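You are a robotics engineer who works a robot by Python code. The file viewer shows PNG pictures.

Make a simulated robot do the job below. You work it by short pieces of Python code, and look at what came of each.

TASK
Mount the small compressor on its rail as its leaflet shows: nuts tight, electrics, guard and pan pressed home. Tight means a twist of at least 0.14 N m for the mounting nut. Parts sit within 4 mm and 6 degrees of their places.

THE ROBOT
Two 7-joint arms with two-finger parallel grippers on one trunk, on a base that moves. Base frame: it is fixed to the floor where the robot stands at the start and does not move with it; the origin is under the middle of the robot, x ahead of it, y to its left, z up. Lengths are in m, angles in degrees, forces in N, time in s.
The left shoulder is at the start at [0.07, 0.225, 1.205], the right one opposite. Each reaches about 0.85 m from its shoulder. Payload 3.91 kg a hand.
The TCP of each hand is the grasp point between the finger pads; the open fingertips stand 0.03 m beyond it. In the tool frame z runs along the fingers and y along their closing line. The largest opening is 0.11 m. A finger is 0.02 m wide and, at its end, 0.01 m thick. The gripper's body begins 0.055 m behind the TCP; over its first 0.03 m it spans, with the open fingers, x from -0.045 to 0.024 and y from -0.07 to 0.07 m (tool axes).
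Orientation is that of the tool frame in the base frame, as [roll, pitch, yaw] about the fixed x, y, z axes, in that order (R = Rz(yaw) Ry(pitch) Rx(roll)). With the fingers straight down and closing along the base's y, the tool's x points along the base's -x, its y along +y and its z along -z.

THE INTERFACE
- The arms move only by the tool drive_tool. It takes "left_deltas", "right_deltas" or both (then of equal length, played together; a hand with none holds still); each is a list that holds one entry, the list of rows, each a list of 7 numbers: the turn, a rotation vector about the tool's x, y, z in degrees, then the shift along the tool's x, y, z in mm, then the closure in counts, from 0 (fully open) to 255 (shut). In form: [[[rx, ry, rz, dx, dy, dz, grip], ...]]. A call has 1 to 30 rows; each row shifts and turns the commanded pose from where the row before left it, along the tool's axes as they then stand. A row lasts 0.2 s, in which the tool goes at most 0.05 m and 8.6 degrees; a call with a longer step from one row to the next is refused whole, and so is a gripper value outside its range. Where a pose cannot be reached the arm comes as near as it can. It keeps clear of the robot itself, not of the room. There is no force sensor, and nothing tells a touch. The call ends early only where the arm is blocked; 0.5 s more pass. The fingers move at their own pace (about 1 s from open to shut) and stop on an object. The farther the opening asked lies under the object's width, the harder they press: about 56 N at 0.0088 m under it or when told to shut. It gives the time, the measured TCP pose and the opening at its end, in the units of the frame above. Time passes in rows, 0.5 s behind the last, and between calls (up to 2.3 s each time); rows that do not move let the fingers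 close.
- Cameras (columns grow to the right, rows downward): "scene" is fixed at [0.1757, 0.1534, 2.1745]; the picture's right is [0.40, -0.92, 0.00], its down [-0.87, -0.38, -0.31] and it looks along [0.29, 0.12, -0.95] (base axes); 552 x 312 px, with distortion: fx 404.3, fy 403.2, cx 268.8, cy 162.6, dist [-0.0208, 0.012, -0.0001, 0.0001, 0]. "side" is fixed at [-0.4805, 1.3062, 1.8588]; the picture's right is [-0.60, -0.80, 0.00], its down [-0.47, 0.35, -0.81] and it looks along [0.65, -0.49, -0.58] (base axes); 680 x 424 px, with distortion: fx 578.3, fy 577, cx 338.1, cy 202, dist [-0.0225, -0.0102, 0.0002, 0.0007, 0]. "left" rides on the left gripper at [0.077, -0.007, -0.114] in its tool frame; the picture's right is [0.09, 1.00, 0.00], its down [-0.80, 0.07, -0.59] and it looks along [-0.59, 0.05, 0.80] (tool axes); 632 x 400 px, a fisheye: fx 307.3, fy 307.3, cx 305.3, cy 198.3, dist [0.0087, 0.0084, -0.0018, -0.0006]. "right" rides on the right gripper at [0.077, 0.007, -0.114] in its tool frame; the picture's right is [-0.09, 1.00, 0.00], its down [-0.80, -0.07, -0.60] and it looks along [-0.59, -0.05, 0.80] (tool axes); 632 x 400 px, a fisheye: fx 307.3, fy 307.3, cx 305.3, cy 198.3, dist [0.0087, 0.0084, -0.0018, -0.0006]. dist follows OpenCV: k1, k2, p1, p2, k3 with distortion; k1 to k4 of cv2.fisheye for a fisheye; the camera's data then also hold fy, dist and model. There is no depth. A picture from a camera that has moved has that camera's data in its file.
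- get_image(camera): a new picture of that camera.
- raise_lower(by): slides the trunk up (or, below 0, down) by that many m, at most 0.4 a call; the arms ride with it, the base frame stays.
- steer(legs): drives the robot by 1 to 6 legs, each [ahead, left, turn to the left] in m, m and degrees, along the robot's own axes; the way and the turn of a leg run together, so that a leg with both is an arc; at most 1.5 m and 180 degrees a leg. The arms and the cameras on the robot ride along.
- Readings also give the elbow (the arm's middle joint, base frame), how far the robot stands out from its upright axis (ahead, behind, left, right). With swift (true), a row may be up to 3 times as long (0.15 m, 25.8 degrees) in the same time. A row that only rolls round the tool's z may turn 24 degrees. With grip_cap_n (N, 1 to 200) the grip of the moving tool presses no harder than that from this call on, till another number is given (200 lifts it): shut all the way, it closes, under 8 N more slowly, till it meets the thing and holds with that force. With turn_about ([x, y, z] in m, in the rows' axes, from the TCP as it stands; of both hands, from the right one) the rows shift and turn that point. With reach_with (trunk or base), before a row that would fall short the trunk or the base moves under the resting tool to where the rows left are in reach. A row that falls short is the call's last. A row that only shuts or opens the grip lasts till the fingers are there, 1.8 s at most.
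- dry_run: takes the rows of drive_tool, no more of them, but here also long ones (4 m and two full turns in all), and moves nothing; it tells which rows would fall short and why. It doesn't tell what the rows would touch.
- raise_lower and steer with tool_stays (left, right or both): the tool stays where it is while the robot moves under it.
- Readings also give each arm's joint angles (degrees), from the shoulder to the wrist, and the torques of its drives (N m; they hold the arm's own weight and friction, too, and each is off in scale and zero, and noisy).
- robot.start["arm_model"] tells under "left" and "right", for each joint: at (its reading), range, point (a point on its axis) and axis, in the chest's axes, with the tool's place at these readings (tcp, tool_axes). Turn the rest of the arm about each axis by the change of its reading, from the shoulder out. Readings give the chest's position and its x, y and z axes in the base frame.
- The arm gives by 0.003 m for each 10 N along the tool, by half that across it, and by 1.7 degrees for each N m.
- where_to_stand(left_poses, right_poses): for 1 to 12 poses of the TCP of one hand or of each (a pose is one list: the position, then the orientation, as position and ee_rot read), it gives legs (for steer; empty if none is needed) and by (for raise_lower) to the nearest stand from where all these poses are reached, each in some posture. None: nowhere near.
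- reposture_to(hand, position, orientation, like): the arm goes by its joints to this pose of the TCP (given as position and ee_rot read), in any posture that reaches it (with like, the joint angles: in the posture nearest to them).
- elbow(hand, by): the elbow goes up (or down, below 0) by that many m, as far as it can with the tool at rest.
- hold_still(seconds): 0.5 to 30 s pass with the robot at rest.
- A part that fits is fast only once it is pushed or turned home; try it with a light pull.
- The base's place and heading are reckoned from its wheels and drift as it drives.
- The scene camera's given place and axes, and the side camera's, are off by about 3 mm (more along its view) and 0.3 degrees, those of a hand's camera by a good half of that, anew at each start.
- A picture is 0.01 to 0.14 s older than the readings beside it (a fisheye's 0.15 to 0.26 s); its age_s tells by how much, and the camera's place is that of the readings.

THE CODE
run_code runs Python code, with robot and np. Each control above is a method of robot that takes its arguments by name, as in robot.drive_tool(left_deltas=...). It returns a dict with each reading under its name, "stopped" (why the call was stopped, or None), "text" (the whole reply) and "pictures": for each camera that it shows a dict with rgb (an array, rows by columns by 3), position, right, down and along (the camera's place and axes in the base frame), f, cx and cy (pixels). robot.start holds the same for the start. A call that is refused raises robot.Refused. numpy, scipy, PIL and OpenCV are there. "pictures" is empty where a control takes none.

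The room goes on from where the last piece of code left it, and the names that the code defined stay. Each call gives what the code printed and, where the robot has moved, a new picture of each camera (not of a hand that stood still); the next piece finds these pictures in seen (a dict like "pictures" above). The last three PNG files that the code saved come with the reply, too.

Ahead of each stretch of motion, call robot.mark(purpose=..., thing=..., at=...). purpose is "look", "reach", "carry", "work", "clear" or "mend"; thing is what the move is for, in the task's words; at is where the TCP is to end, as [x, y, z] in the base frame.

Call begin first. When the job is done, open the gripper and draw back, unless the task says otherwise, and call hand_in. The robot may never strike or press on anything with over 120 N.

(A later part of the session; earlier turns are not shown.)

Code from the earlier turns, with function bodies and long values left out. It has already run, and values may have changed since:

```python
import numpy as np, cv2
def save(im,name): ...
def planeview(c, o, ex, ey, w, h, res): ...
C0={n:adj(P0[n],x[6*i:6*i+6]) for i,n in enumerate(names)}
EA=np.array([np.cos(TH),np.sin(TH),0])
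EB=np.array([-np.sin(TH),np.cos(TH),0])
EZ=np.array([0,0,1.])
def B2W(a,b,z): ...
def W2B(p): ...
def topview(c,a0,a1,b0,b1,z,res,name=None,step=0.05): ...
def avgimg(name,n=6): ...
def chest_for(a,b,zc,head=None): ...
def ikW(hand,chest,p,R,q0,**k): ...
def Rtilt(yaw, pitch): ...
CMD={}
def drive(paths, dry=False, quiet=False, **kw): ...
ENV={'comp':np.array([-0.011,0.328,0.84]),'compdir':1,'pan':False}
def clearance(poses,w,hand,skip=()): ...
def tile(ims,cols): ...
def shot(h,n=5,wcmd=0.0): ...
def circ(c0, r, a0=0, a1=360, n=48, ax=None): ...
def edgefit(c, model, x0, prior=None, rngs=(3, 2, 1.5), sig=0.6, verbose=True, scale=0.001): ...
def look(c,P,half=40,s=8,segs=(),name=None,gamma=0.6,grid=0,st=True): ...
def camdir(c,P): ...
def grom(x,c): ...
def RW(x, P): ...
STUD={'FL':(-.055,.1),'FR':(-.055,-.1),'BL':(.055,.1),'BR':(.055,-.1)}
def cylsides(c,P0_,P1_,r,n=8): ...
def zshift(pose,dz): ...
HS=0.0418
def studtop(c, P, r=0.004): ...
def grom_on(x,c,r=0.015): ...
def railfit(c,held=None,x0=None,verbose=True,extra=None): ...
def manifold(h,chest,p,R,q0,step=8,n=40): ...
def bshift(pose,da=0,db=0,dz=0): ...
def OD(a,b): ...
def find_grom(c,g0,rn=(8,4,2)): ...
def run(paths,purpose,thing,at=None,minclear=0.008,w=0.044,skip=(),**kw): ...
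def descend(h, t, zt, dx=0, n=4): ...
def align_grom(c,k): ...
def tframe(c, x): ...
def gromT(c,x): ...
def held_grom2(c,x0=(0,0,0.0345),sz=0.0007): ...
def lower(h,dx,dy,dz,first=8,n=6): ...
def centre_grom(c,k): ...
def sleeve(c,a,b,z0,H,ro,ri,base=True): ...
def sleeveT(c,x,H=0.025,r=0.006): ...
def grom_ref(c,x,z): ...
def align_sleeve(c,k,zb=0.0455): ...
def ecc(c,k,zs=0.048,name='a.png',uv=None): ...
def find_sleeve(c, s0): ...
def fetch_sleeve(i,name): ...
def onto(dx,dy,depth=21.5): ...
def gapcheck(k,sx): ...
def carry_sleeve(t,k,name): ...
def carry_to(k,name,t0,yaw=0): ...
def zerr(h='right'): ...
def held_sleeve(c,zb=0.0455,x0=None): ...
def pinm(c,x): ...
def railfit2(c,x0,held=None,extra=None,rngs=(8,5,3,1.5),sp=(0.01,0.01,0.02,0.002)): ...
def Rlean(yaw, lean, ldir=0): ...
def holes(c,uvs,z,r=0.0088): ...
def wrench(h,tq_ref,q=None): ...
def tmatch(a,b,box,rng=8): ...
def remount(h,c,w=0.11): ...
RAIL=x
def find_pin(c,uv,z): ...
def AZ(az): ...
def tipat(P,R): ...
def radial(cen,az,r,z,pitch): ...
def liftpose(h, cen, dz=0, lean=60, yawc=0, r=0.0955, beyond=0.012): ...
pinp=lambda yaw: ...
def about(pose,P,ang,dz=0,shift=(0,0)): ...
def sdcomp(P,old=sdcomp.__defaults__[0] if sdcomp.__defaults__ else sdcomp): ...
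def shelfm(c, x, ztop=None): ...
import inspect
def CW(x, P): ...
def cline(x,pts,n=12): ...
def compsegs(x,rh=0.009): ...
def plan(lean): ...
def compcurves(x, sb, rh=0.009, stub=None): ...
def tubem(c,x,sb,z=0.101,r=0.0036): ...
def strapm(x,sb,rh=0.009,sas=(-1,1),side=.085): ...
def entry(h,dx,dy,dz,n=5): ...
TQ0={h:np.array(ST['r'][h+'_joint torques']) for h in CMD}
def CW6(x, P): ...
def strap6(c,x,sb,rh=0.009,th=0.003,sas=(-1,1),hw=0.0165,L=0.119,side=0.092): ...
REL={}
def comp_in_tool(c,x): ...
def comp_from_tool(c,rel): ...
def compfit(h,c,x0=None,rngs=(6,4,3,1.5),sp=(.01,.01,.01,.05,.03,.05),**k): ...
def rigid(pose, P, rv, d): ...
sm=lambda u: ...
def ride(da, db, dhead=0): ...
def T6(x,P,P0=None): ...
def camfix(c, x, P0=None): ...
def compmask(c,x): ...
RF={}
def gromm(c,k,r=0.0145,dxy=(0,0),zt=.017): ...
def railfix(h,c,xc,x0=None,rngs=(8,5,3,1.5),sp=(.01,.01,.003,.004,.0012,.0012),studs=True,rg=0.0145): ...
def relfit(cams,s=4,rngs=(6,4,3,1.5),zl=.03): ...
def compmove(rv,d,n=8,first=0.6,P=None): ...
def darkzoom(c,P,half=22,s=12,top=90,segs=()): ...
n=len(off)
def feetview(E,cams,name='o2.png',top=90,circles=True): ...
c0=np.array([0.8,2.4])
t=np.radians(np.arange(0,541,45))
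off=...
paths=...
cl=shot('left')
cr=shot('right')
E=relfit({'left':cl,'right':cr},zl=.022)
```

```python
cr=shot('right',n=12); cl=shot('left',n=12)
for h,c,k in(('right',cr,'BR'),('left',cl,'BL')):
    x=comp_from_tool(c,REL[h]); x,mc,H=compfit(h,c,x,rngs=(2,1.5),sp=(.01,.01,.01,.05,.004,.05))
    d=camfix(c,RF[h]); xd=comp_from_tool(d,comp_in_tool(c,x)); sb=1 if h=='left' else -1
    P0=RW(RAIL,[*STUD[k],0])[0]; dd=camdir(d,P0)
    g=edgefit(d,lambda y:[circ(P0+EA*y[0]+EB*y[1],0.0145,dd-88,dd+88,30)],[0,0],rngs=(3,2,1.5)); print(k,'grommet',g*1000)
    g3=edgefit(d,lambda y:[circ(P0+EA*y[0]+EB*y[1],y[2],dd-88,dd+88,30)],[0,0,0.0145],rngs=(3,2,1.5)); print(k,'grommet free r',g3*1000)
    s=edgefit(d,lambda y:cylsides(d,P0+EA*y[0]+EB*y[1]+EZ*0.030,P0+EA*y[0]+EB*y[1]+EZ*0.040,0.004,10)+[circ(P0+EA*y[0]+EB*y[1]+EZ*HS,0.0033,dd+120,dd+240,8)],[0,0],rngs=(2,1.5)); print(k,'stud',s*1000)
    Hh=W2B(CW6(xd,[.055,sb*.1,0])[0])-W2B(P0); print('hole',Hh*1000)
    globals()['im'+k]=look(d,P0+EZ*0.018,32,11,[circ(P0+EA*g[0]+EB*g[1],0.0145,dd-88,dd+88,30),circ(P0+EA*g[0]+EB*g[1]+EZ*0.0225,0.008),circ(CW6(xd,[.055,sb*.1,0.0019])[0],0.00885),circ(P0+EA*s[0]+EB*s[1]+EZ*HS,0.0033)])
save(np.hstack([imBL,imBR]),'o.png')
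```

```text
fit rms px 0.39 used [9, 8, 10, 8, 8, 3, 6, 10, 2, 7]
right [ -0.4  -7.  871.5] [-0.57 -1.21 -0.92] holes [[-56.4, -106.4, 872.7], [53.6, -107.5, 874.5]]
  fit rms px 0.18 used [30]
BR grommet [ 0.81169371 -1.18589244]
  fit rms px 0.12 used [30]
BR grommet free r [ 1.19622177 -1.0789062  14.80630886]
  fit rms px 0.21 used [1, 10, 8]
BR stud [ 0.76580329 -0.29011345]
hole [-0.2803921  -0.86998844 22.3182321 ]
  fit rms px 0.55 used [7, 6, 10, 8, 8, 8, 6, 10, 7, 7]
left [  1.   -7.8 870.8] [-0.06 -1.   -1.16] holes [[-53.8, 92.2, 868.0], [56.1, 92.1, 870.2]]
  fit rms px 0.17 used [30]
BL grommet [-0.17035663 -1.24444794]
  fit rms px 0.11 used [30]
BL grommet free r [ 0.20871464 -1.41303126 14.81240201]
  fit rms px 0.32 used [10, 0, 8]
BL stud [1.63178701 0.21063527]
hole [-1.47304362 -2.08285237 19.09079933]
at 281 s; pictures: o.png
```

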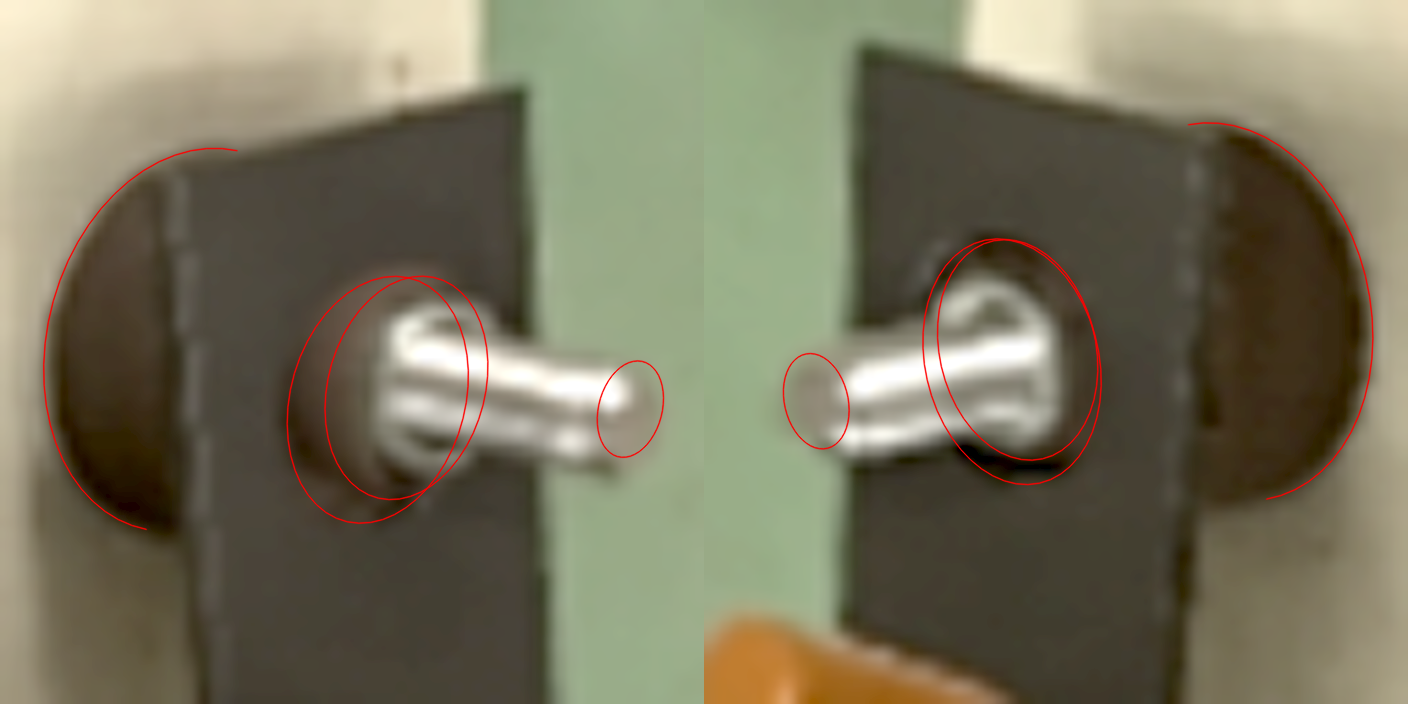

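```python
offR=[(0,0,6),(0,0,12),(0.5,0.3,16.5),(1.5,0.6,17),(1.8,0.6,16)]+[(1.6+A,0.6,z) for A,z in zip([1,2.2,0,-2,0,3,0,-2.5,0,3.5,1,0],[14.5,13,12,11,10,9,8,7,5.5,4,2.5,1])]
offL=[(0,0,2),(0,0,4),(0.5,0.3,6),(1,0.6,6),(1.2,0.6,6)]+[(1.2-0.6*(o[0]-1.6),0.6,o[2]*0.4-1) for o in offR[5:]]
paths={'left':([bshift(CMD['left'],*o) for o in offL],None),'right':([bshift(CMD['right'],*o) for o in offR],None)}
drive(paths)
for h in CMD: print(h,wrench(h,TQ0[h]).round(1))
cl=shot('left'); cr=shot('right'); E=relfit({'left':cl,'right':cr},zl=.022); feetview(E,{'left':cl,'right':cr},top=90,circles=False)
```

```text
left abz [ -9.7  89.9 978.6] err [-4.4 -2.3 -2.8] [1.08 0.67 2.36] w 8.0 q [25, 42, -77, 96, 30, -46, -36] tq [10.78, 5.7, 7.82, 5.99, 2.58, -0.11, 0.28]
right abz [-11.8 -98.7 983.7] err [-4.5 -2.3  1. ] [-0.36  1.47 -4.42] w 8.4 q [79, 6, -134, 87, -34, -64, 72] tq [12.58, 2.68, 2.82, -0.47, 0.55, 0.75, 1.02]
left [ 0.8  2.6 11.6]
right [ 3.5 -4.6 -5.6]
  fit rms px 0.56 used [6, 6, 10, 8, 8, 8, 7, 10, 6, 7]
left [  1.2  -7.9 870.4] [-0.07 -1.   -1.04] holes [[-53.7, 92.2, 867.7], [56.3, 92.1, 869.7]]
  fit rms px 0.43 used [6, 16, 16, 19, 7]
 rail [2.3 1.9 1.5] [ 0.12 -0.02 -0.35]
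  hole - stud top [('FL', [-1.0, -3.0, -25.8]), ('BL', [-1.0, -1.8, -23.8])]
  fit rms px 0.33 used [9, 6, 10, 8, 8, 3, 5, 10, 2, 7]
right [ -0.6  -6.8 871.9] [-0.51 -1.27 -0.81] holes [[-56.5, -106.3, 873.4], [53.5, -107.3, 874.9]]
  fit rms px 0.31 used [6, 21, 16, 16, 7]
 rail [0.6 1.6 3. ] [ 0.25  0.02 -0.12]
  hole - stud top [('FR', [-0.1, -0.9, -20.9]), ('BR', [-0.1, -0.9, -19.4])]
at 288 s; pictures: scene, side, o.png, o2.png
```

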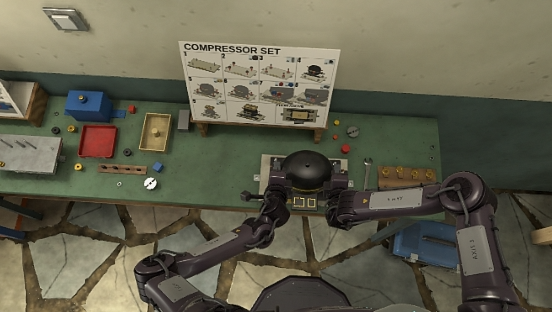

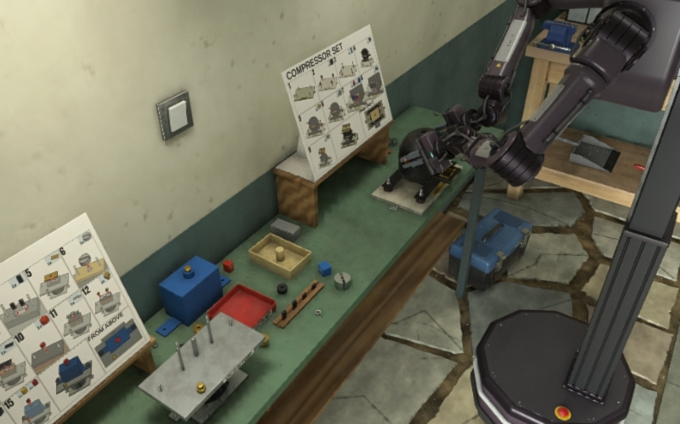

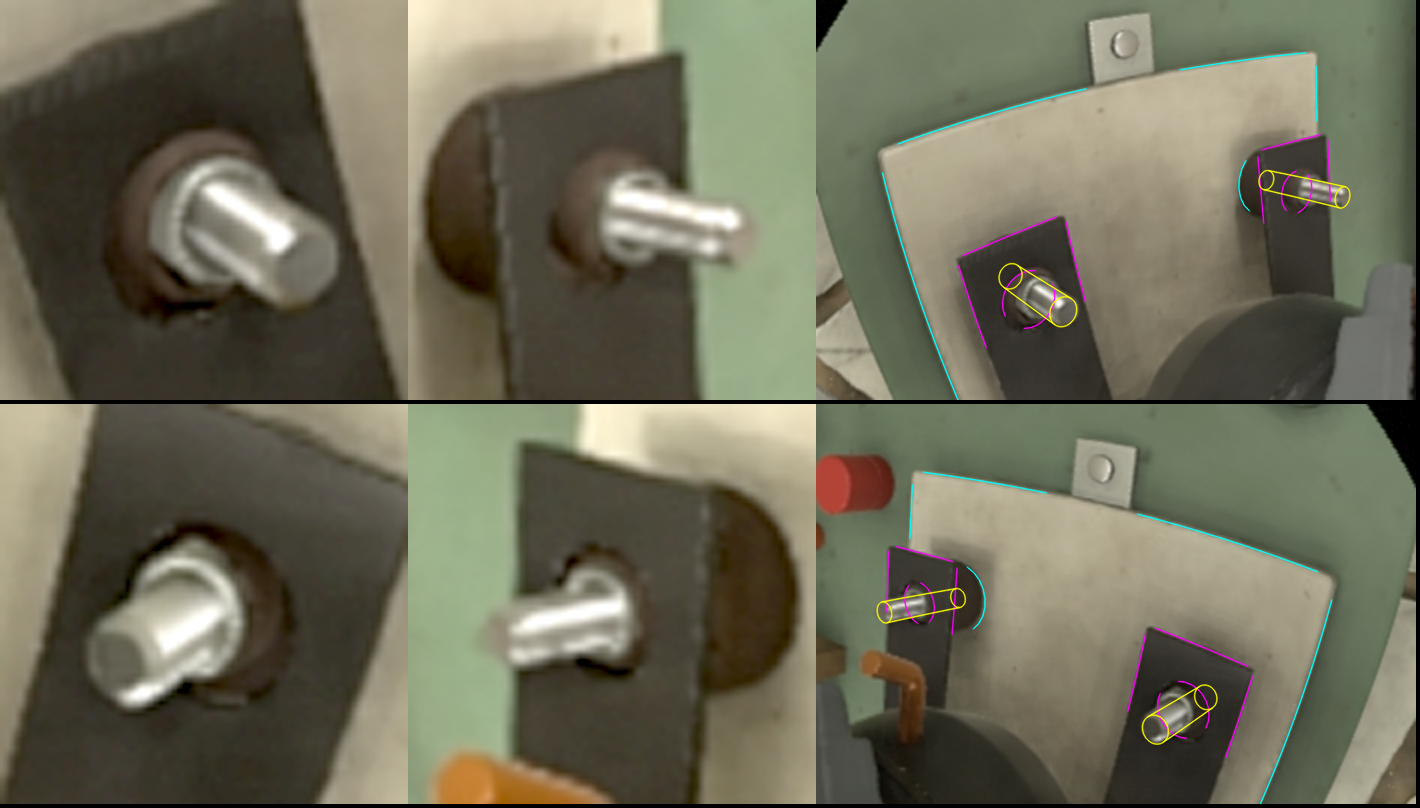

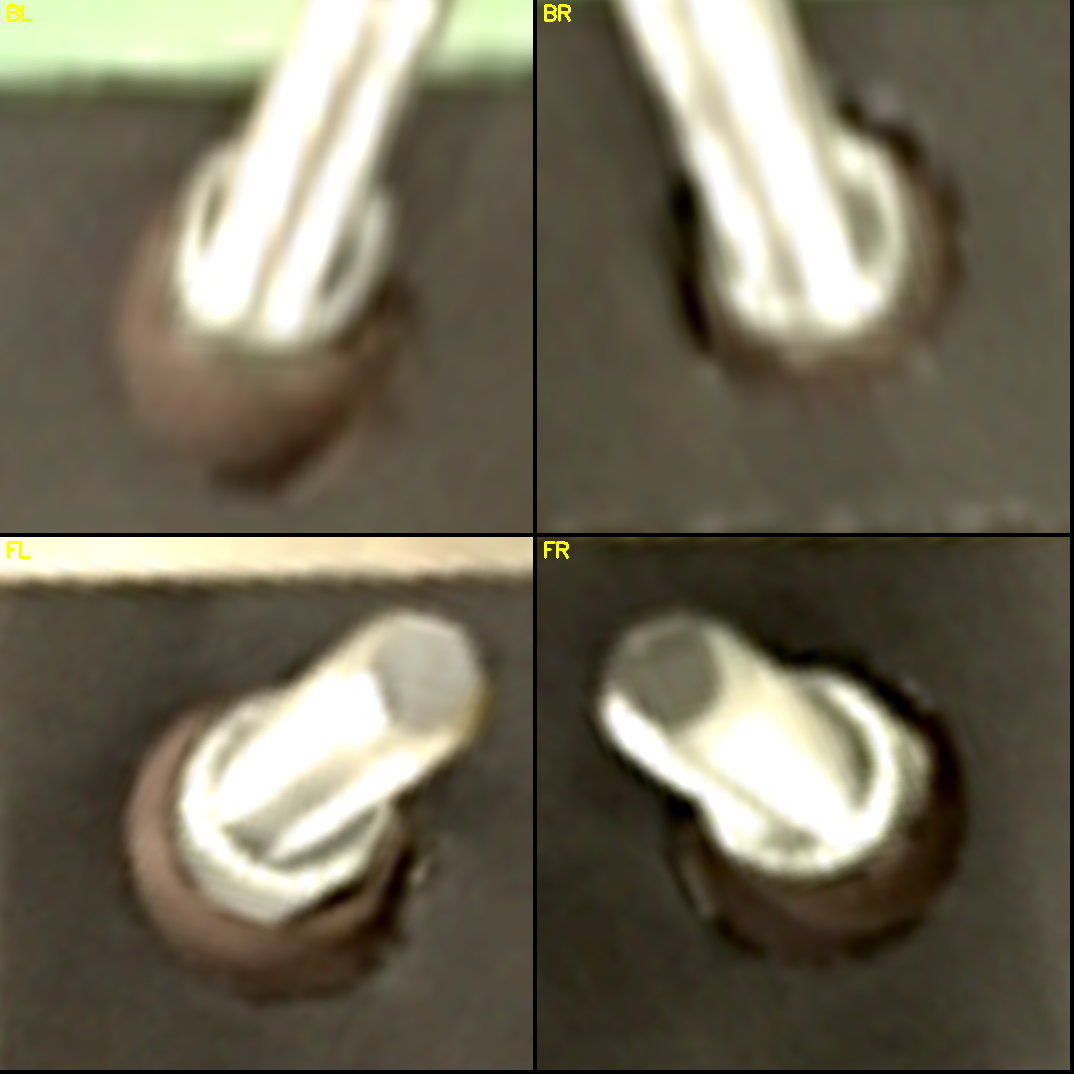

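```python
def gpos(h,c,k):
    d=camfix(c,RF[h]); P0=RW(RAIL,[*STUD[k],0])[0]; dd=camdir(d,P0)
    g=edgefit(d,lambda y:[circ(P0+EA*y[0]+EB*y[1],0.0148,dd-88,dd+88,30)],[0,0],rngs=(3,2,1.5),verbose=False); print(k,'grommet',(g*1000).round(2))
gpos('right',cr,'BR'); gpos('left',cl,'BL')
offR=[(0,0,4),(1,0,8),(3,-0.3,9),(5,-0.6,9),(7,-0.9,9),(8,-1,8),(8,-1,7)]
offL=[(0,0,2),(0,0,3),(0,-0.3,3),(0,-0.6,3),(0,-0.9,3),(0,-1,3),(0,-1,3)]
paths={'left':([bshift(CMD['left'],*o) for o in offL],None),'right':([bshift(CMD['right'],*o) for o in offR],None)}
drive(paths)
for h in CMD: print(h,wrench(h,TQ0[h]).round(1))
cl=shot('left'); cr=shot('right'); E=relfit({'left':cl,'right':cr},zl=.022); feetview(E,{'left':cl,'right':cr},top=90,circles=False)
gpos('right',cr,'BR'); gpos('left',cl,'BL')
```

```text
BR grommet [ 1.48 -0.99]
BL grommet [ 0.04 -0.82]
left abz [ -9.5  90.  978.7] err [-4.1 -1.2 -5.7] [1.29 0.97 2.27] w 8.0 q [25, 42, -77, 96, 30, -46, -36] tq [13.47, 4.15, 9.82, 8.09, 3.16, 0.53, 0.2]
right abz [-10.3 -99.4 983.6] err [-11.   -1.9  -6.1] [-1.05  1.73 -4.74] w 8.4 q [79, 6, -133, 87, -34, -63, 72] tq [24.89, 3.87, 8.29, -7.03, 0.97, -1.78, 0.97]
left [ 1.7  0.7 16.9]
right [18.8 -1.9  6. ]
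  fit rms px 0.42 used [7, 5, 8, 8, 8, 6, 7, 10, 3, 7]
left [  1.1  -7.7 869.3] [ 0.26 -0.98 -0.61] holes [[-54.3, 92.0, 867.0], [55.7, 92.5, 868.2]]
  fit rms px 0.37 used [6, 16, 16, 19, 7]
 rail [1.9 2.1 0.7] [ 0.05 -0.01 -0.22]
  hole - stud top [('FL', [-0.9, -3.3, -25.5]), ('BL', [-1.0, -1.7, -24.4])]
  fit rms px 0.35 used [8, 5, 10, 8, 8, 6, 9, 10, 1, 7]
right [  0.3  -7.7 871.8] [-0.19 -1.66 -0.51] holes [[-55.0, -107.5, 874.2], [55.0, -107.8, 875.2]]
  fit rms px 0.42 used [5, 21, 16, 16, 8]
 rail [1.  0.4 6. ] [ 1.24  0.04 -0.17]
  hole - stud top [('FR', [1.0, -0.7, -21.4]), ('BR', [1.0, 0.0, -20.3])]
BR grommet [ 1.46 -0.69]
BL grommet [ 0.22 -0.66]
at 293 s; pictures: scene, side, o.png, o2.png
```

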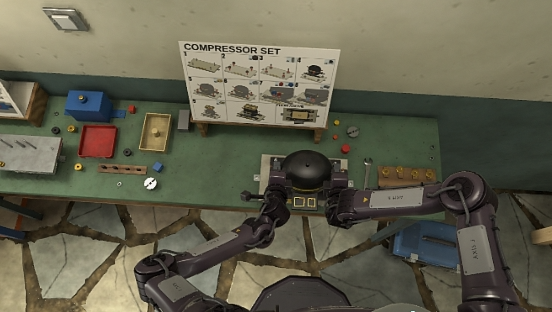

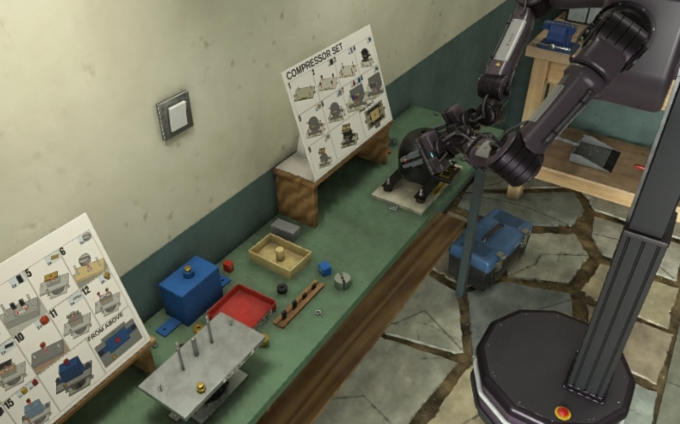

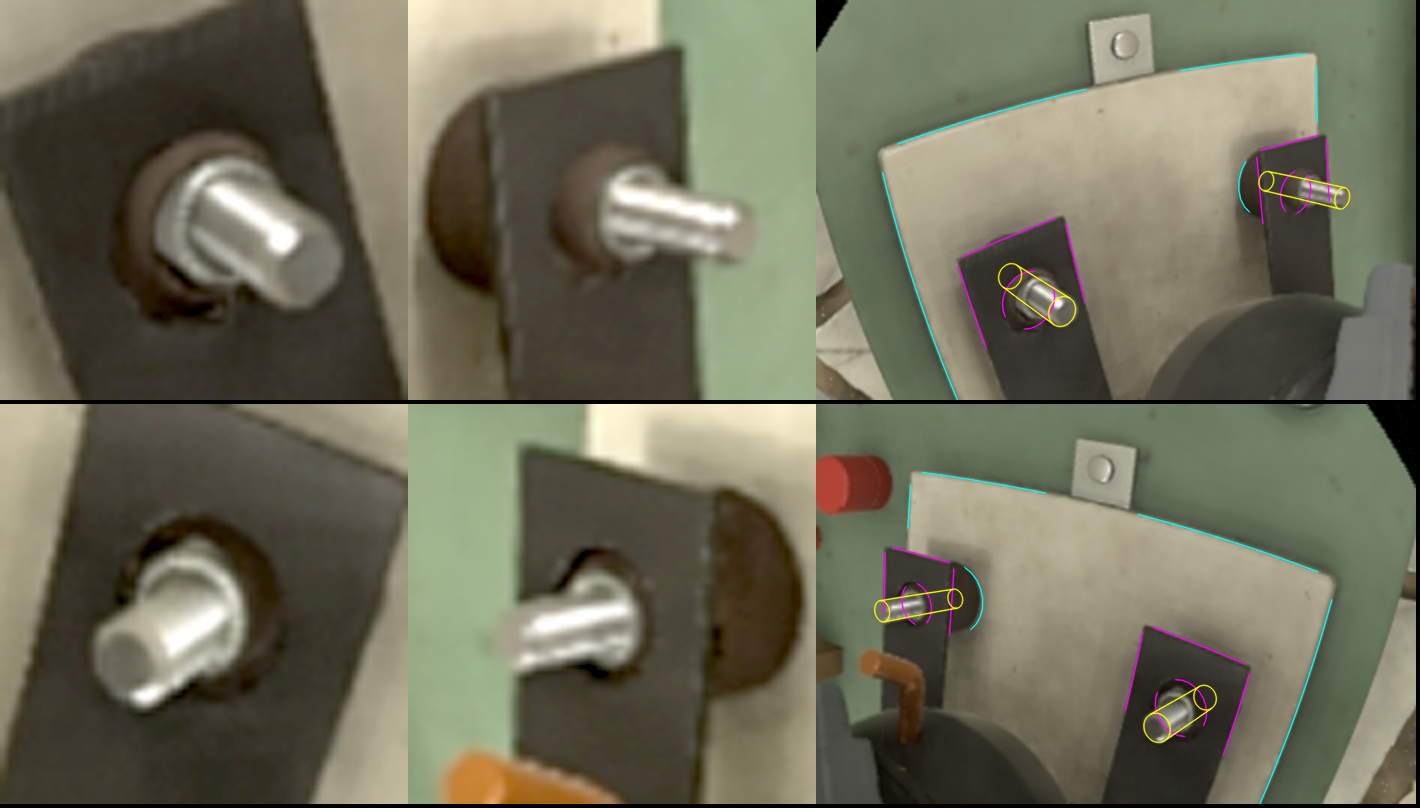

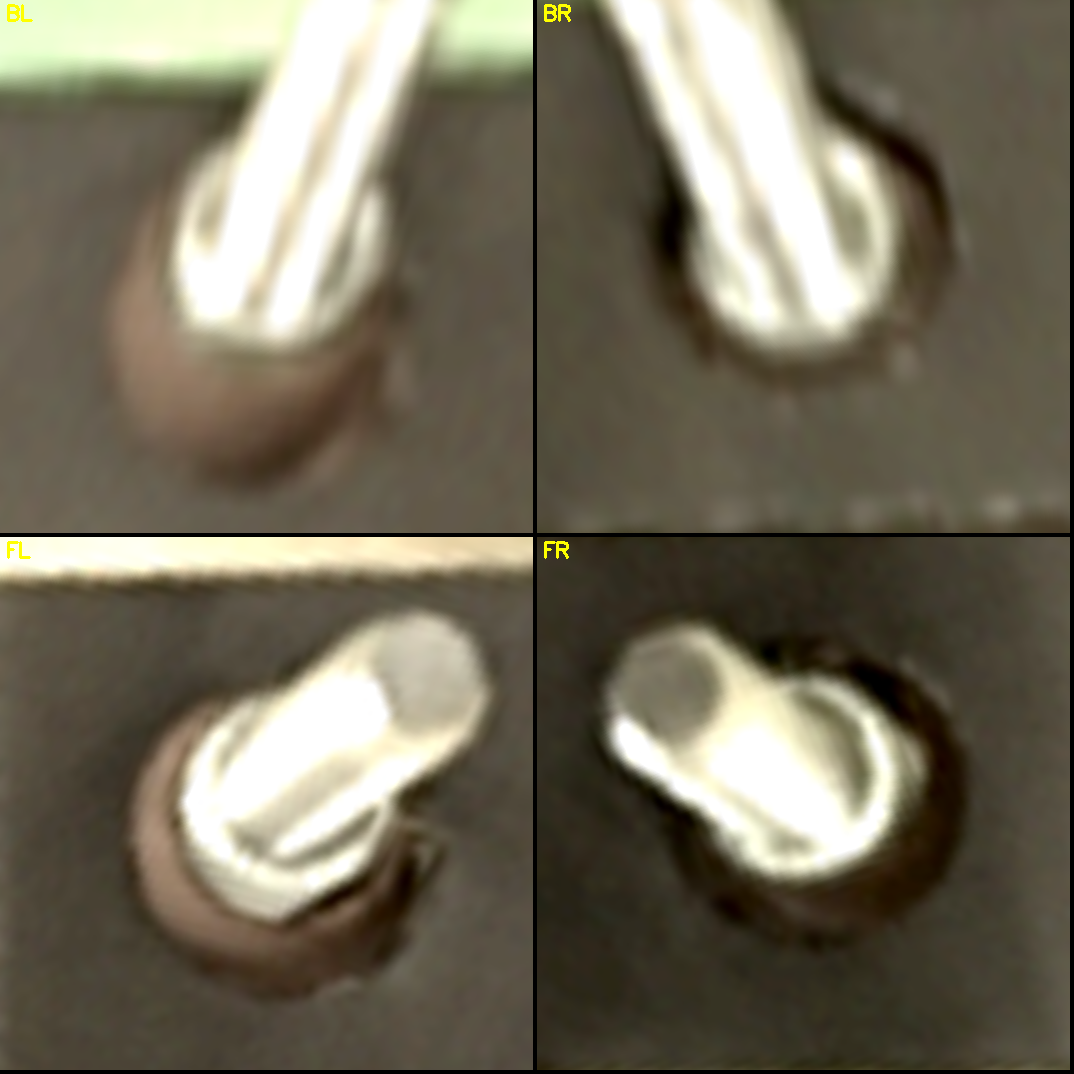

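```python
RF['right']=np.array([0.0008,0.0014,0.003,0.004,0,0])
offR=[(-2,0,-2),(-4,0.3,-5),(-5.5,0.6,-8),(-6.5,0.8,-11),(-7,0.8,-13)]
offL=[(0,0,-1),(0,0.3,-2),(0,0.6,-3),(0,0.8,-4),(0,0.8,-5)]
paths={'left':([bshift(CMD['left'],*o) for o in offL],None),'right':([bshift(CMD['right'],*o) for o in offR],None)}
drive(paths)
for h in CMD: print(h,wrench(h,TQ0[h]).round(1))
cl=shot('left'); cr=shot('right'); E=relfit({'left':cl,'right':cr},zl=.022); feetview(E,{'left':cl,'right':cr},top=90,circles=False)
gpos('right',cr,'BR'); gpos('left',cl,'BL')
```

```text
left abz [ -9.7  88.1 977.4] err [-4.4 -3.9 -2. ] [1.07 0.96 3.14] w 8.0 q [25, 42, -77, 96, 30, -46, -37] tq [9.2, 5.4, 7.6, 4.15, 2.28, -0.23, 0.72]
right abz [ -7.6 -99.4 977.8] err [-1.2 -2.8  1.1] [-0.16  1.24 -4.1 ] w 8.3 q [78, 5, -135, 86, -32, -64, 72] tq [8.97, 0.19, 3.24, 1.87, 0.39, 1.11, 0.8]
left [4.9 1.7 5.1]
right [-0.9 -1.4 -8.3]
  fit rms px 0.42 used [7, 7, 10, 8, 8, 7, 6, 10, 1, 6]
left [  3.1  -7.4 867.2] [ 0.76 -0.16 -1.05] holes [[-53.2, 91.8, 865.9], [56.7, 93.3, 867.9]]
  fit rms px 0.38 used [6, 16, 16, 19, 7]
 rail [1.9 1.4 0.2] [ 0.21 -0.02 -0.39]
  hole - stud top [('FL', [-0.2, -2.8, -26.5]), ('BL', [-0.3, 0.1, -24.5])]
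  fit rms px 0.52 used [10, 5, 10, 5, 8, 4, 6, 10, 6, 7]
right [  1.5  -5.6 868.6] [ 0.52 -0.8   0.02] holes [[-52.6, -106.0, 870.1], [57.4, -105.1, 870.0]]
  fit rms px 0.44 used [6, 21, 16, 16, 1, 9]
 rail [1.1 2.  7.2] [ 1.8   0.06 -0.13]
  hole - stud top [('FR', [3.3, -0.7, -25.7]), ('BR', [3.3, 1.3, -25.7])]
BR grommet [ 1.22 -0.44]
BL grommet [0.22 0.11]
at 297 s; pictures: scene, right, side, o.png, o2.png
```

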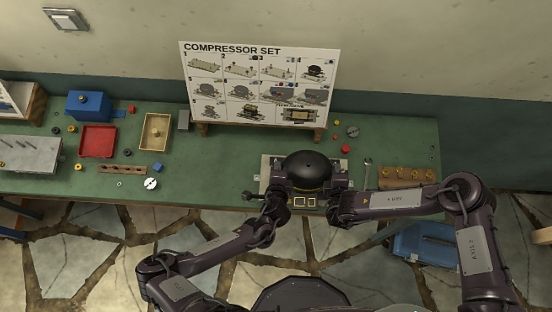

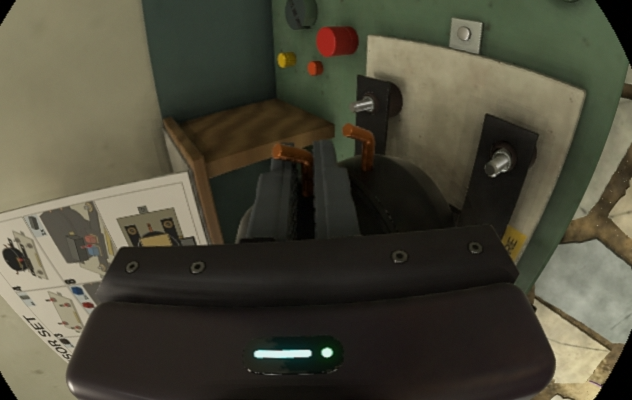

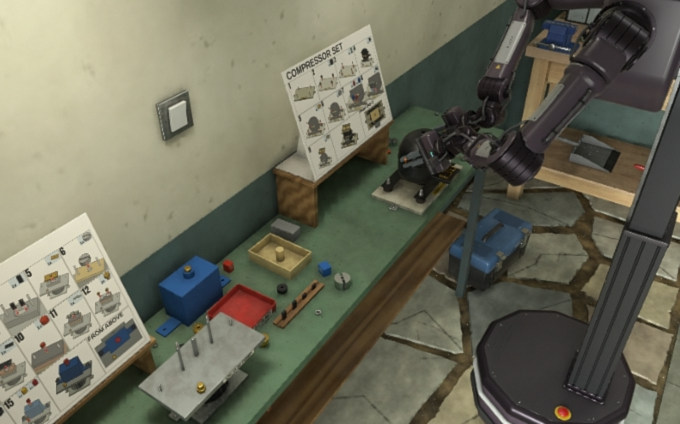

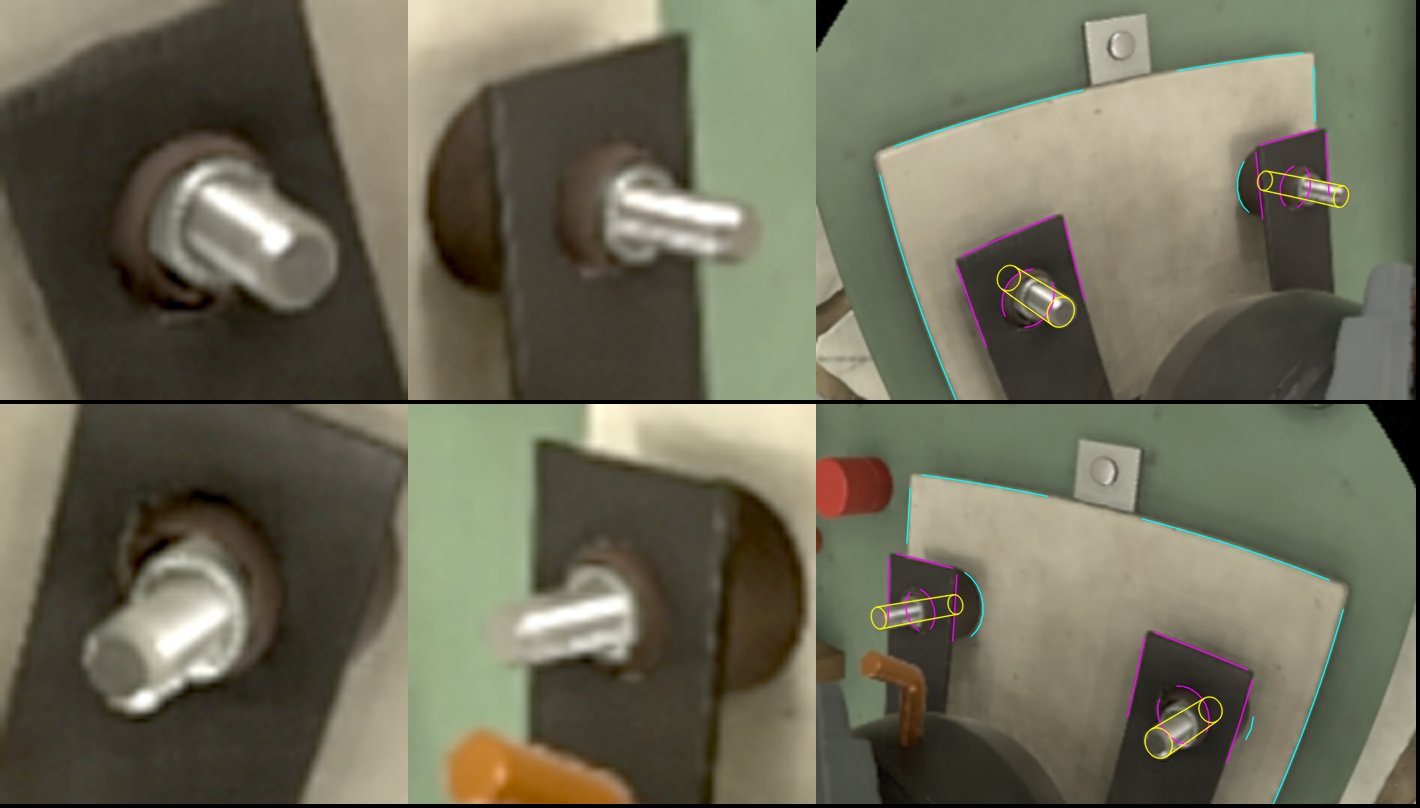

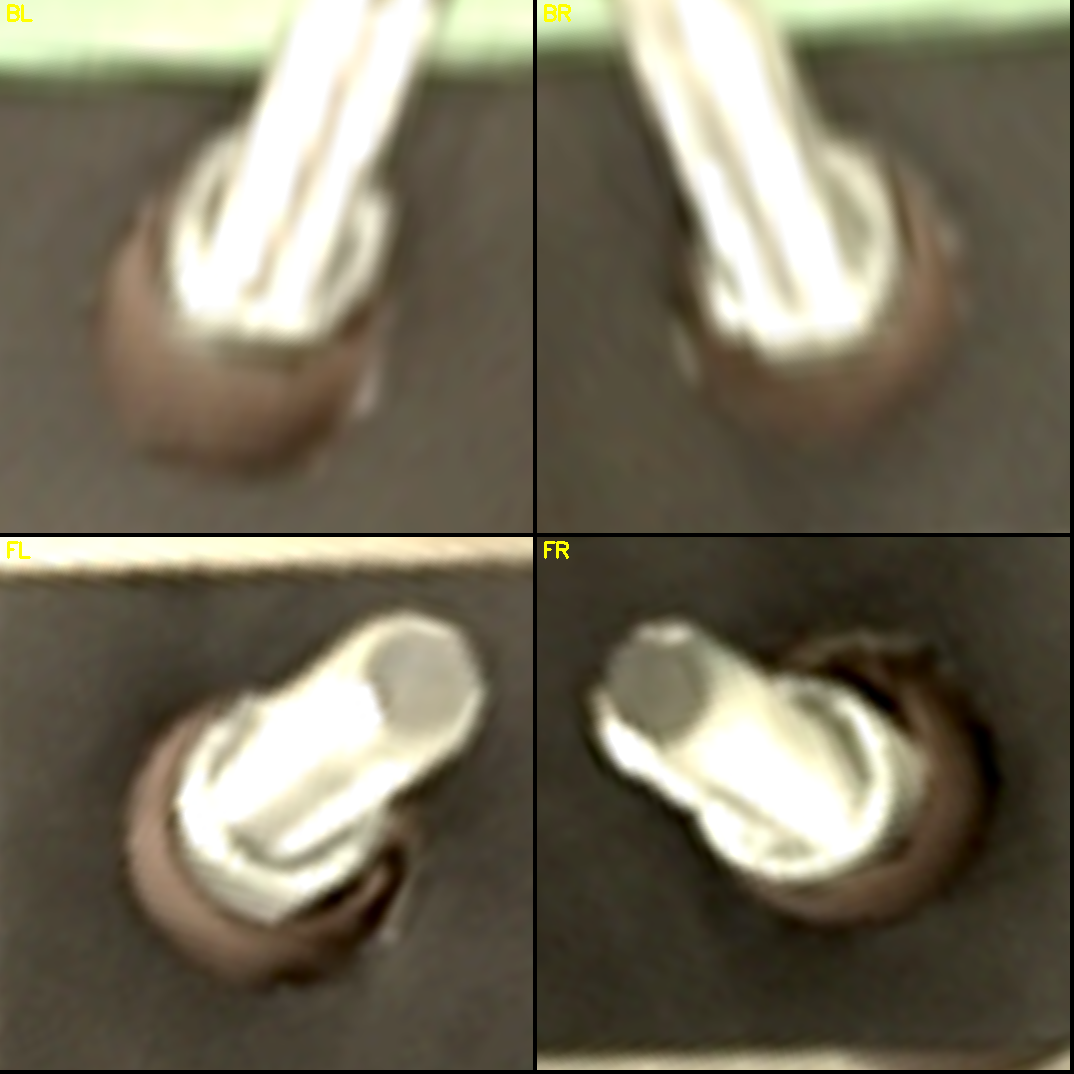

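```python
ENV['comp']=np.array([0.0005,-0.008,0.8675]); ENV['yaw']=180.5
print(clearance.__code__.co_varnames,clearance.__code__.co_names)
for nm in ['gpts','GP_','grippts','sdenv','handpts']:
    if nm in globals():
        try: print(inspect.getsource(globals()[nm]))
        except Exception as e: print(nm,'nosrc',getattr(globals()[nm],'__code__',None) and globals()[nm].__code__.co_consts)
print(clearance([tipat(B2W(-0.056,-0.107,0.875),Rtilt(45,20))],0.03,'right'))
```

```text
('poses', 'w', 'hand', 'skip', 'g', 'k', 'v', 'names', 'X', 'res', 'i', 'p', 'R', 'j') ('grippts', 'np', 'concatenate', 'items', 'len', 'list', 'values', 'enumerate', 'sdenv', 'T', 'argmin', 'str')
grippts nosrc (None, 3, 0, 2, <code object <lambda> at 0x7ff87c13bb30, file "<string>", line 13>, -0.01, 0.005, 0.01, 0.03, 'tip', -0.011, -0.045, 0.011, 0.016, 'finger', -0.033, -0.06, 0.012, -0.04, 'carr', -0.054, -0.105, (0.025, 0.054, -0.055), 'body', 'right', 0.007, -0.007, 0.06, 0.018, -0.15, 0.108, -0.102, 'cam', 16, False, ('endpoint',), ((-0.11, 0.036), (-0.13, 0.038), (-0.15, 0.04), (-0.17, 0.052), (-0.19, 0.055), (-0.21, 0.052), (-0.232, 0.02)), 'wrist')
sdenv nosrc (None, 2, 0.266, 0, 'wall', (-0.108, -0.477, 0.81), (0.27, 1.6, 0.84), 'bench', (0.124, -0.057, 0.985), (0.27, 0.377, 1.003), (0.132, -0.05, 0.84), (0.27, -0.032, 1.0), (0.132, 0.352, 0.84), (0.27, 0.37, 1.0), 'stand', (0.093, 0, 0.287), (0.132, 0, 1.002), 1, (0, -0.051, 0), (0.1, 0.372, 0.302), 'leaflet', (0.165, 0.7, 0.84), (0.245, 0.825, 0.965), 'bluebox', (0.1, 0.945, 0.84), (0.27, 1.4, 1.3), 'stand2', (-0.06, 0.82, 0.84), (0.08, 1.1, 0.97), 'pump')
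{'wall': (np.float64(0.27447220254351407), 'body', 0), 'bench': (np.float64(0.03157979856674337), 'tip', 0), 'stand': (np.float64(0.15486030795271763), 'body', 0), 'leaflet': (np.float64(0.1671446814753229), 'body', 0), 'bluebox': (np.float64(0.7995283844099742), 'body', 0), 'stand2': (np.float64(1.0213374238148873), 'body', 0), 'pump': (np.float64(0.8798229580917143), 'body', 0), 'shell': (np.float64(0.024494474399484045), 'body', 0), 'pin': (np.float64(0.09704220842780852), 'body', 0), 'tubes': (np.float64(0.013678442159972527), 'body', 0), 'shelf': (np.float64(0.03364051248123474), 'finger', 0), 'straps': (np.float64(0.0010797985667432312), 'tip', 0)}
at 297 s; pictures: none, as the robot has not moved
```

```python
SP3={k:W2B(RW(RAIL,[*STUD[k],0])[0])[:2]+[0.001,0.0015] for k in STUD}
def mincl(pose,w,h,skip=('straps','bench')):
    r=clearance([pose],w,h); k=min((k for k in r if k not in skip),key=lambda k:r[k][0]); return r[k][0],k,r[k][1]
for k in('FR','BR','FL','BL'):
    h='right' if k[1]=='R' else 'left'; print(k); row=[]
    for yaw in range(-180,180,15):
        best=None
        for pit in range(0,61,5):
            if mincl(tipat(B2W(*SP3[k],0.879),Rtilt(yaw,pit)),0.024,h)[0]>0.006: best=pit; break
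        bn=None
        for pit in range(0,-61,-5):
            if mincl(tipat(B2W(*SP3[k],0.879),Rtilt(yaw,pit)),0.024,h)[0]>0.006: bn=pit; break
        row.append(f'{yaw}:{best if best is not None else "-"}/{bn if bn is not None else "-"}')
    print('  '.join(row))
```

```text
FR
-180:-/-20  -165:-/-15  -150:-/-5  -135:-/-5  -120:-/-15  -105:-/-25  -90:-/-35  -75:-/-40  -60:-/-55  -45:-/-  -30:-/-  -15:40/-  0:30/-  15:25/-  30:15/-  45:20/-  60:25/-  75:35/-  90:45/-  105:55/-  120:60/-  135:-/-  150:-/-  165:-/-35
BR
-180:-/-  -165:-/-  -150:-/-  -135:-/-  -120:-/-50  -105:-/-40  -90:-/-35  -75:-/-25  -60:-/-15  -45:-/-10  -30:-/-5  -15:-/-15  0:-/-  15:-/-  30:-/-  45:-/-  60:60/-  75:55/-  90:45/-  105:35/-  120:30/-  135:20/-  150:20/-  165:25/-
FL
-180:-/-20  -165:-/-30  -150:-/-  -135:-/-  -120:55/-  -105:50/-  -90:40/-  -75:35/-  -60:25/-  -45:20/-  -30:15/-  -15:25/-  0:30/-  15:40/-  30:-/-  45:-/-50  60:-/-45  75:-/-40  90:-/-30  105:-/-20  120:-/-15  135:-/-5  150:-/-5  165:-/-10
BL
-180:-/-  -165:-/-  -150:-/-  -135:-/-  -120:-/-  -105:-/-  -90:40/-  -75:50/-  -60:60/-  -45:60/-  -30:-/-  -15:-/-  0:-/-  15:-/-  30:-/-  45:-/-  60:-/-  75:-/-  90:-/-30  105:-/-40  120:-/-45  135:-/-50  150:-/-60  165:-/-
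at 297 s; pictures: none, as the robot has not moved
```

```python
print([j['range'] for j in robot.start['arm_model']['right']['joints']] if 'joints' in robot.start['arm_model']['right'] else robot.start['arm_model']['right'])
def cornerpose(P,yaw,pit,up=0.004):
    # the pad's point that lies up above the fingertip's lowest corner comes to P
    R=Rtilt(yaw,pit); th=np.radians(abs(pit)); s=1 if pit>=0 else -1
    if abs(pit)<1: return tipat(P-EZ*up,R)
    low=np.array([s*0.010,0,0.030]); hd=R@np.array([-s,0,0.]); hd[2]=0; hd/=np.linalg.norm(hd)
    off=min(0.008,up*0.5*(1/np.tan(th)-np.tan(th)))   # middle of the chord at that height
    return (P-EZ*up-hd*off-R@low,R)
for k in('FR','BR','FL','BL'):
    h='right' if k[1]=='R' else 'left'; print(k)
    for pit in(20,30,40,45,50,55,60,-20,-30,-40,-45,-50,-55,-60):
        ok=[y for y in range(-180,180,3) if mincl(cornerpose(B2W(*SP3[k],0.8815),y,pit),0.022,h,skip=('straps',))[0]>0.0005 and mincl(cornerpose(B2W(*SP3[k],0.8815),y,pit),0.022,h)[0]>0.005]
        runs=[]
        for y in ok:
            if runs and y==runs[-1][1]+3: runs[-1][1]=y
            else: runs.append([y,y])
        print('  ',pit,runs,end='')
    print()
cs=dict(C0['scene']); cs['rgb']=avgimg('scene',8)['rgb'] if isinstance(avgimg('scene',1),dict) else avgimg('scene',8)
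topview(cs,-0.12,0.27,-0.50,0.16,0.845,0.0005,'o.png')
```

```text
{'at': [162.83, 2.21, -137.81, 97.89, -34.87, 66.69, -172.11], 'range': [[-66.0, 170.0], [-23.0, 147.0], [-147.0, 147.0], [2.0, 144.0], [-84.0, 84.0], [-115.0, 115.0], [-172.0, 172.0]], 'point': [[0.0668, -0.1568, 0.0001], [0.0668, -0.2268, 0.0], [0.0931, -0.2304, 0.086], [0.1688, -0.2254, 0.2828], [0.3673, -0.0332, 0.2099], [0.4356, -0.0237, 0.1806], [0.4359, -0.0236, 0.1256]], 'axis': [[0.0, -1.0, -0.0015], [0.9562, 0.0004, -0.2927], [0.2924, -0.0399, 0.9555], [-0.6339, 0.74, 0.2249], [0.3879, 0.0526, 0.9202], [-0.1375, 0.9905, 0.0014], [0.0044, 0.002, -1.0]], 'slides': [False, False, False, False, False, False, False], 'tcp': [0.4365, -0.0233, -0.0094], 'tool_axes': [[-1.0, -0.0001, -0.0044], [-0.0002, 1.0, 0.002], [0.0044, 0.002, -1.0]]}
FR
   20 [[24, 48]]   30 [[6, 63]]   40 [[-12, 78]]   45 [[-18, 87]]   50 [[-21, 96]]   55 [[-15, 102]]   60 [[-12, 111]]   -20 [[-177, -114]]   -30 [[-180, -99], [171, 177]]   -40 [[-180, -84], [159, 177]]   -45 [[-180, -75], [162, 177]]   -50 [[-180, -60], [165, 177]]   -55 [[-180, -57], [168, 177]]   -60 [[-180, -57], [168, 177]]
BR
   20 [[138, 156]]   30 [[120, 171]]   40 [[102, 171]]   45 [[93, 171]]   50 [[84, 165]]   55 [[75, 153]]   60 [[66, 147]]   -20 [[-66, -9]]   -30 [[-81, -9]]   -40 [[-96, -9]]   -45 [[-108, -9]]   -50 [[-120, -15]]   -55 [[-120, -27]]   -60 [[-123, -33]]
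FL
   20 [[-48, -21]]   30 [[-66, -3]]   40 [[-84, 12]]   45 [[-93, 18]]   50 [[-99, 21]]   55 [[-108, 15]]   60 [[-117, 9]]   -20 [[111, 177]]   -30 [[-180, -171], [96, 177]]   -40 [[-180, -159], [78, 177]]   -45 [[-180, -162], [66, 177]]   -50 [[-180, -165], [48, 177]]   -55 [[-180, -168], [48, 177]]   -60 [[-180, -171], [51, 177]]
BL
   20 []   30 []   40 [[-96, -96]]   45 [[-96, -90]]   50 [[-93, -81]]   55 [[-93, -72]]   60 [[-90, -66]]   -20 []   -30 [[84, 84]]   -40 [[84, 99]]   -45 [[84, 111]]   -50 [[87, 126]]   -55 [[87, 144]]   -60 [[90, 147]]
at 300 s; pictures: o.png
```

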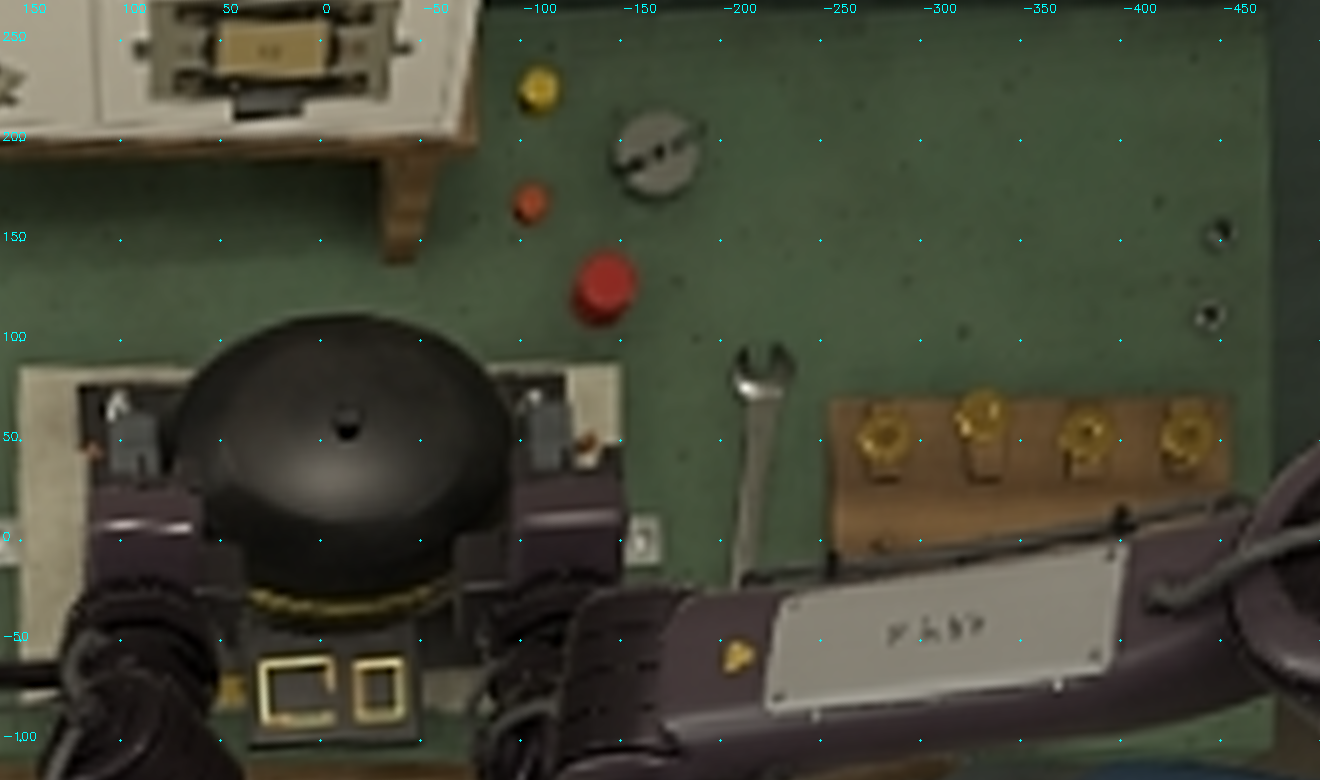

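```python
import time
RG={h:np.array(robot.start['arm_model'][h]['range']) for h in('left','right')}; print(RG['left'].tolist())
def margin(h,q):
    m=np.minimum(q-RG[h][:,0],RG[h][:,1]-q); m[3]=min(m[3]*0.6,m[3])   # keep the elbow well bent
    mm=m.min()
    if abs(q[6])<62: mm=min(mm,q[5]+101)
    return mm
rng=np.random.default_rng(0)
def seeds(h,n):
    return [RG[h].mean(1)+(rng.random(7)-.5)*(RG[h][:,1]-RG[h][:,0])*0.8 for _ in range(n)]
def bestq(h,chest,pose,n=6,extra=()):
    out=[]
    for q0 in list(extra)+seeds(h,n):
        q,e,er=ikW(h,chest,pose[0],pose[1],q0,it=50)
        if e<1e-3 and er<0.3: out.append((margin(h,q),q))
    out.sort(key=lambda t:-t[0]); return out
WS=[np.r_[OD(a/1000,b/1000),0.853] for a,b in[(48,-280),(57,-328),(47,-381),(46,-434)]]
NS=[np.r_[OD(a/1000,b/1000),0.842] for a,b in[(150,-447),(110,-443),(-55,630),(192,900)]]
print(np.round(WS,4),np.round(NS,4))
cp=lambda P,y,p:cornerpose(B2W(*P),y,p)
sp=lambda k,z=0.882:np.r_[SP3[k],z]
T={'L W1 neg':('left',cp(WS[0],180,-35)),'L BL neg':('left',cp(sp('BL'),88,-35)),'L W2 pos':('left',cp(WS[1],-10,15)),'L FL pos':('left',cp(sp('FL'),-30,15)),
   'R W4':('right',cp(WS[3],0,-10)),'R BR':('right',cp(sp('BR'),-35,-10)),'R W3':('right',cp(WS[2],0,15)),'R FR':('right',cp(sp('FR'),30,15)),'R FL':('right',cp(sp('FL'),-30,15)),
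   'R BRn-9':('right',cp(sp('BR'),-12,-45)),'R BRn-105':('right',cp(sp('BR'),-105,-45)),'R BRp168':('right',cp(sp('BR'),168,45)),'R BRp95':('right',cp(sp('BR'),95,45)),
   'R FRn-75':('right',cp(sp('FR'),-77,-45)),'R FRn-195':('right',cp(sp('FR'),165,-45)),'R FRp85':('right',cp(sp('FR'),85,45)),'R FRp-15':('right',cp(sp('FR'),-15,45))}
t0=time.time()
for st in[(-0.527,-0.066,1.30),(-0.42,-0.10,1.36),(-0.38,-0.16,1.30)]:
    ch=chest_for(*st); print(st)
    for nm,(h,pose) in T.items():
        o=bestq(h,ch,pose,5); print('   ',nm,(round(o[0][0]),o[0][1].round().astype(int).tolist()) if o else None)
print(time.time()-t0)
```

```text
[[-66.0, 170.0], [-23.0, 147.0], [-147.0, 147.0], [2.0, 144.0], [-84.0, 84.0], [-115.0, 115.0], [-172.0, 172.0]]
[[ 0.0451 -0.2876  0.853 ]
 [ 0.0538 -0.3357  0.853 ]
 [ 0.0435 -0.3886  0.853 ]
 [ 0.0421 -0.4416  0.853 ]] [[ 0.1461 -0.4553  0.842 ]
 [ 0.1061 -0.451   0.842 ]
 [-0.0523  0.623   0.842 ]
 [ 0.1963  0.8915  0.842 ]]
(-0.527, -0.066, 1.3)
    L W1 neg None
    L BL neg (30, [84, 34, -116, 62, -40, 39, -142])
    L W2 pos None
    L FL pos (23, [77, 49, -101, 105, -58, -19, 111])
    R W4 (11, [80, 8, 126, 25, 73, 32, -129])
    R BR (5, [66, -7, -23, 13, -79, -64, 126])
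    R W3 (20, [55, 50, -67, 76, -64, -24, 104])
    R FR (18, [74, 28, -96, 97, -66, -24, 124])
    R FL None
    R BRn-9 None
    R BRn-105 (42, [67, 35, -92, 74, -35, 15, -128])
    R BRp168 None
    R BRp95 (17, [64, 20, -73, 44, -67, 22, 13])
    R FRn-75 (24, [85, 35, -123, 85, -23, 33, -133])
    R FRn-195 (12, [42, 24, -77, 103, -49, -89, -43])
    R FRp85 (31, [48, 44, -69, 93, -49, 5, 38])
    R FRp-15 (24, [45, 25, -98, 104, 43, -89, 66])
(-0.42, -0.1, 1.36)
    L W1 neg (11, [36, -12, -84, 59, 0, -71, -96])
    L BL neg (19, [67, 52, -101, 81, -44, 23, -153])
    L W2 pos None
    L FL pos (17, [4, 50, -31, 116, -66, -46, 82])
    R W4 (9, [63, 46, -89, 66, -75, -6, 109])
    R BR (0, [16, -13, -20, 75, 13, -101, 45])
    R W3 (23, [-5, 1, 15, 99, -28, -78, 14])
    R FR (19, [-6, 4, -47, 106, 53, -82, -37])
    R FL (1, [28, -22, -61, 57, -48, -91, 140])
    R BRn-9 None
    R BRn-105 (33, [42, 39, -73, 88, -36, -3, -139])
    R BRp168 None
    R BRp95 (40, [68, 32, -107, 78, -29, 22, 43])
    R FRn-75 (29, [65, 41, -108, 96, -30, 14, -143])
    R FRn-195 (5, [-30, -18, -43, 99, 60, -16, 162])
    R FRp85 (25, [15, 39, -48, 102, -51, -13, 24])
    R FRp-15 (19, [48, 18, -113, 104, 8, -96, 115])
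(-0.38, -0.16, 1.3)
    L W1 neg (25, [38, 2, -80, 87, -35, -83, -65])
    L BL neg (11, [53, 67, -73, 92, -61, 19, -161])
    L W2 pos (9, [25, -14, -53, 72, -25, -86, 69])
    L FL pos (8, [-10, 71, -16, 131, -65, -32, 90])
    R W4 (6, [73, 51, -96, 90, -78, -4, 129])
    R BR (6, [13, -17, -26, 85, 2, -109, 63])
    R W3 (12, [-8, 5, -14, 113, 58, -89, -44])
    R FR (9, [73, 9, -102, 109, -75, -35, 158])
    R FL None
    R BRn-9 None
    R BRn-105 (26, [38, 35, -66, 101, -43, -17, -132])
    R BRp168 None
    R BRp95 (32, [59, 33, -87, 91, -43, 6, 44])
    R FRn-75 None
    R FRn-195 (-10, [31, 9, -88, 105, -38, -111, -42])
    R FRp85 (18, [8, 29, -40, 113, -61, -29, 31])
    R FRp-15 (6, [47, 8, -110, 107, 11, -109, 110])
18.26286268234253
at 300 s; pictures: none, as the robot has not moved
```

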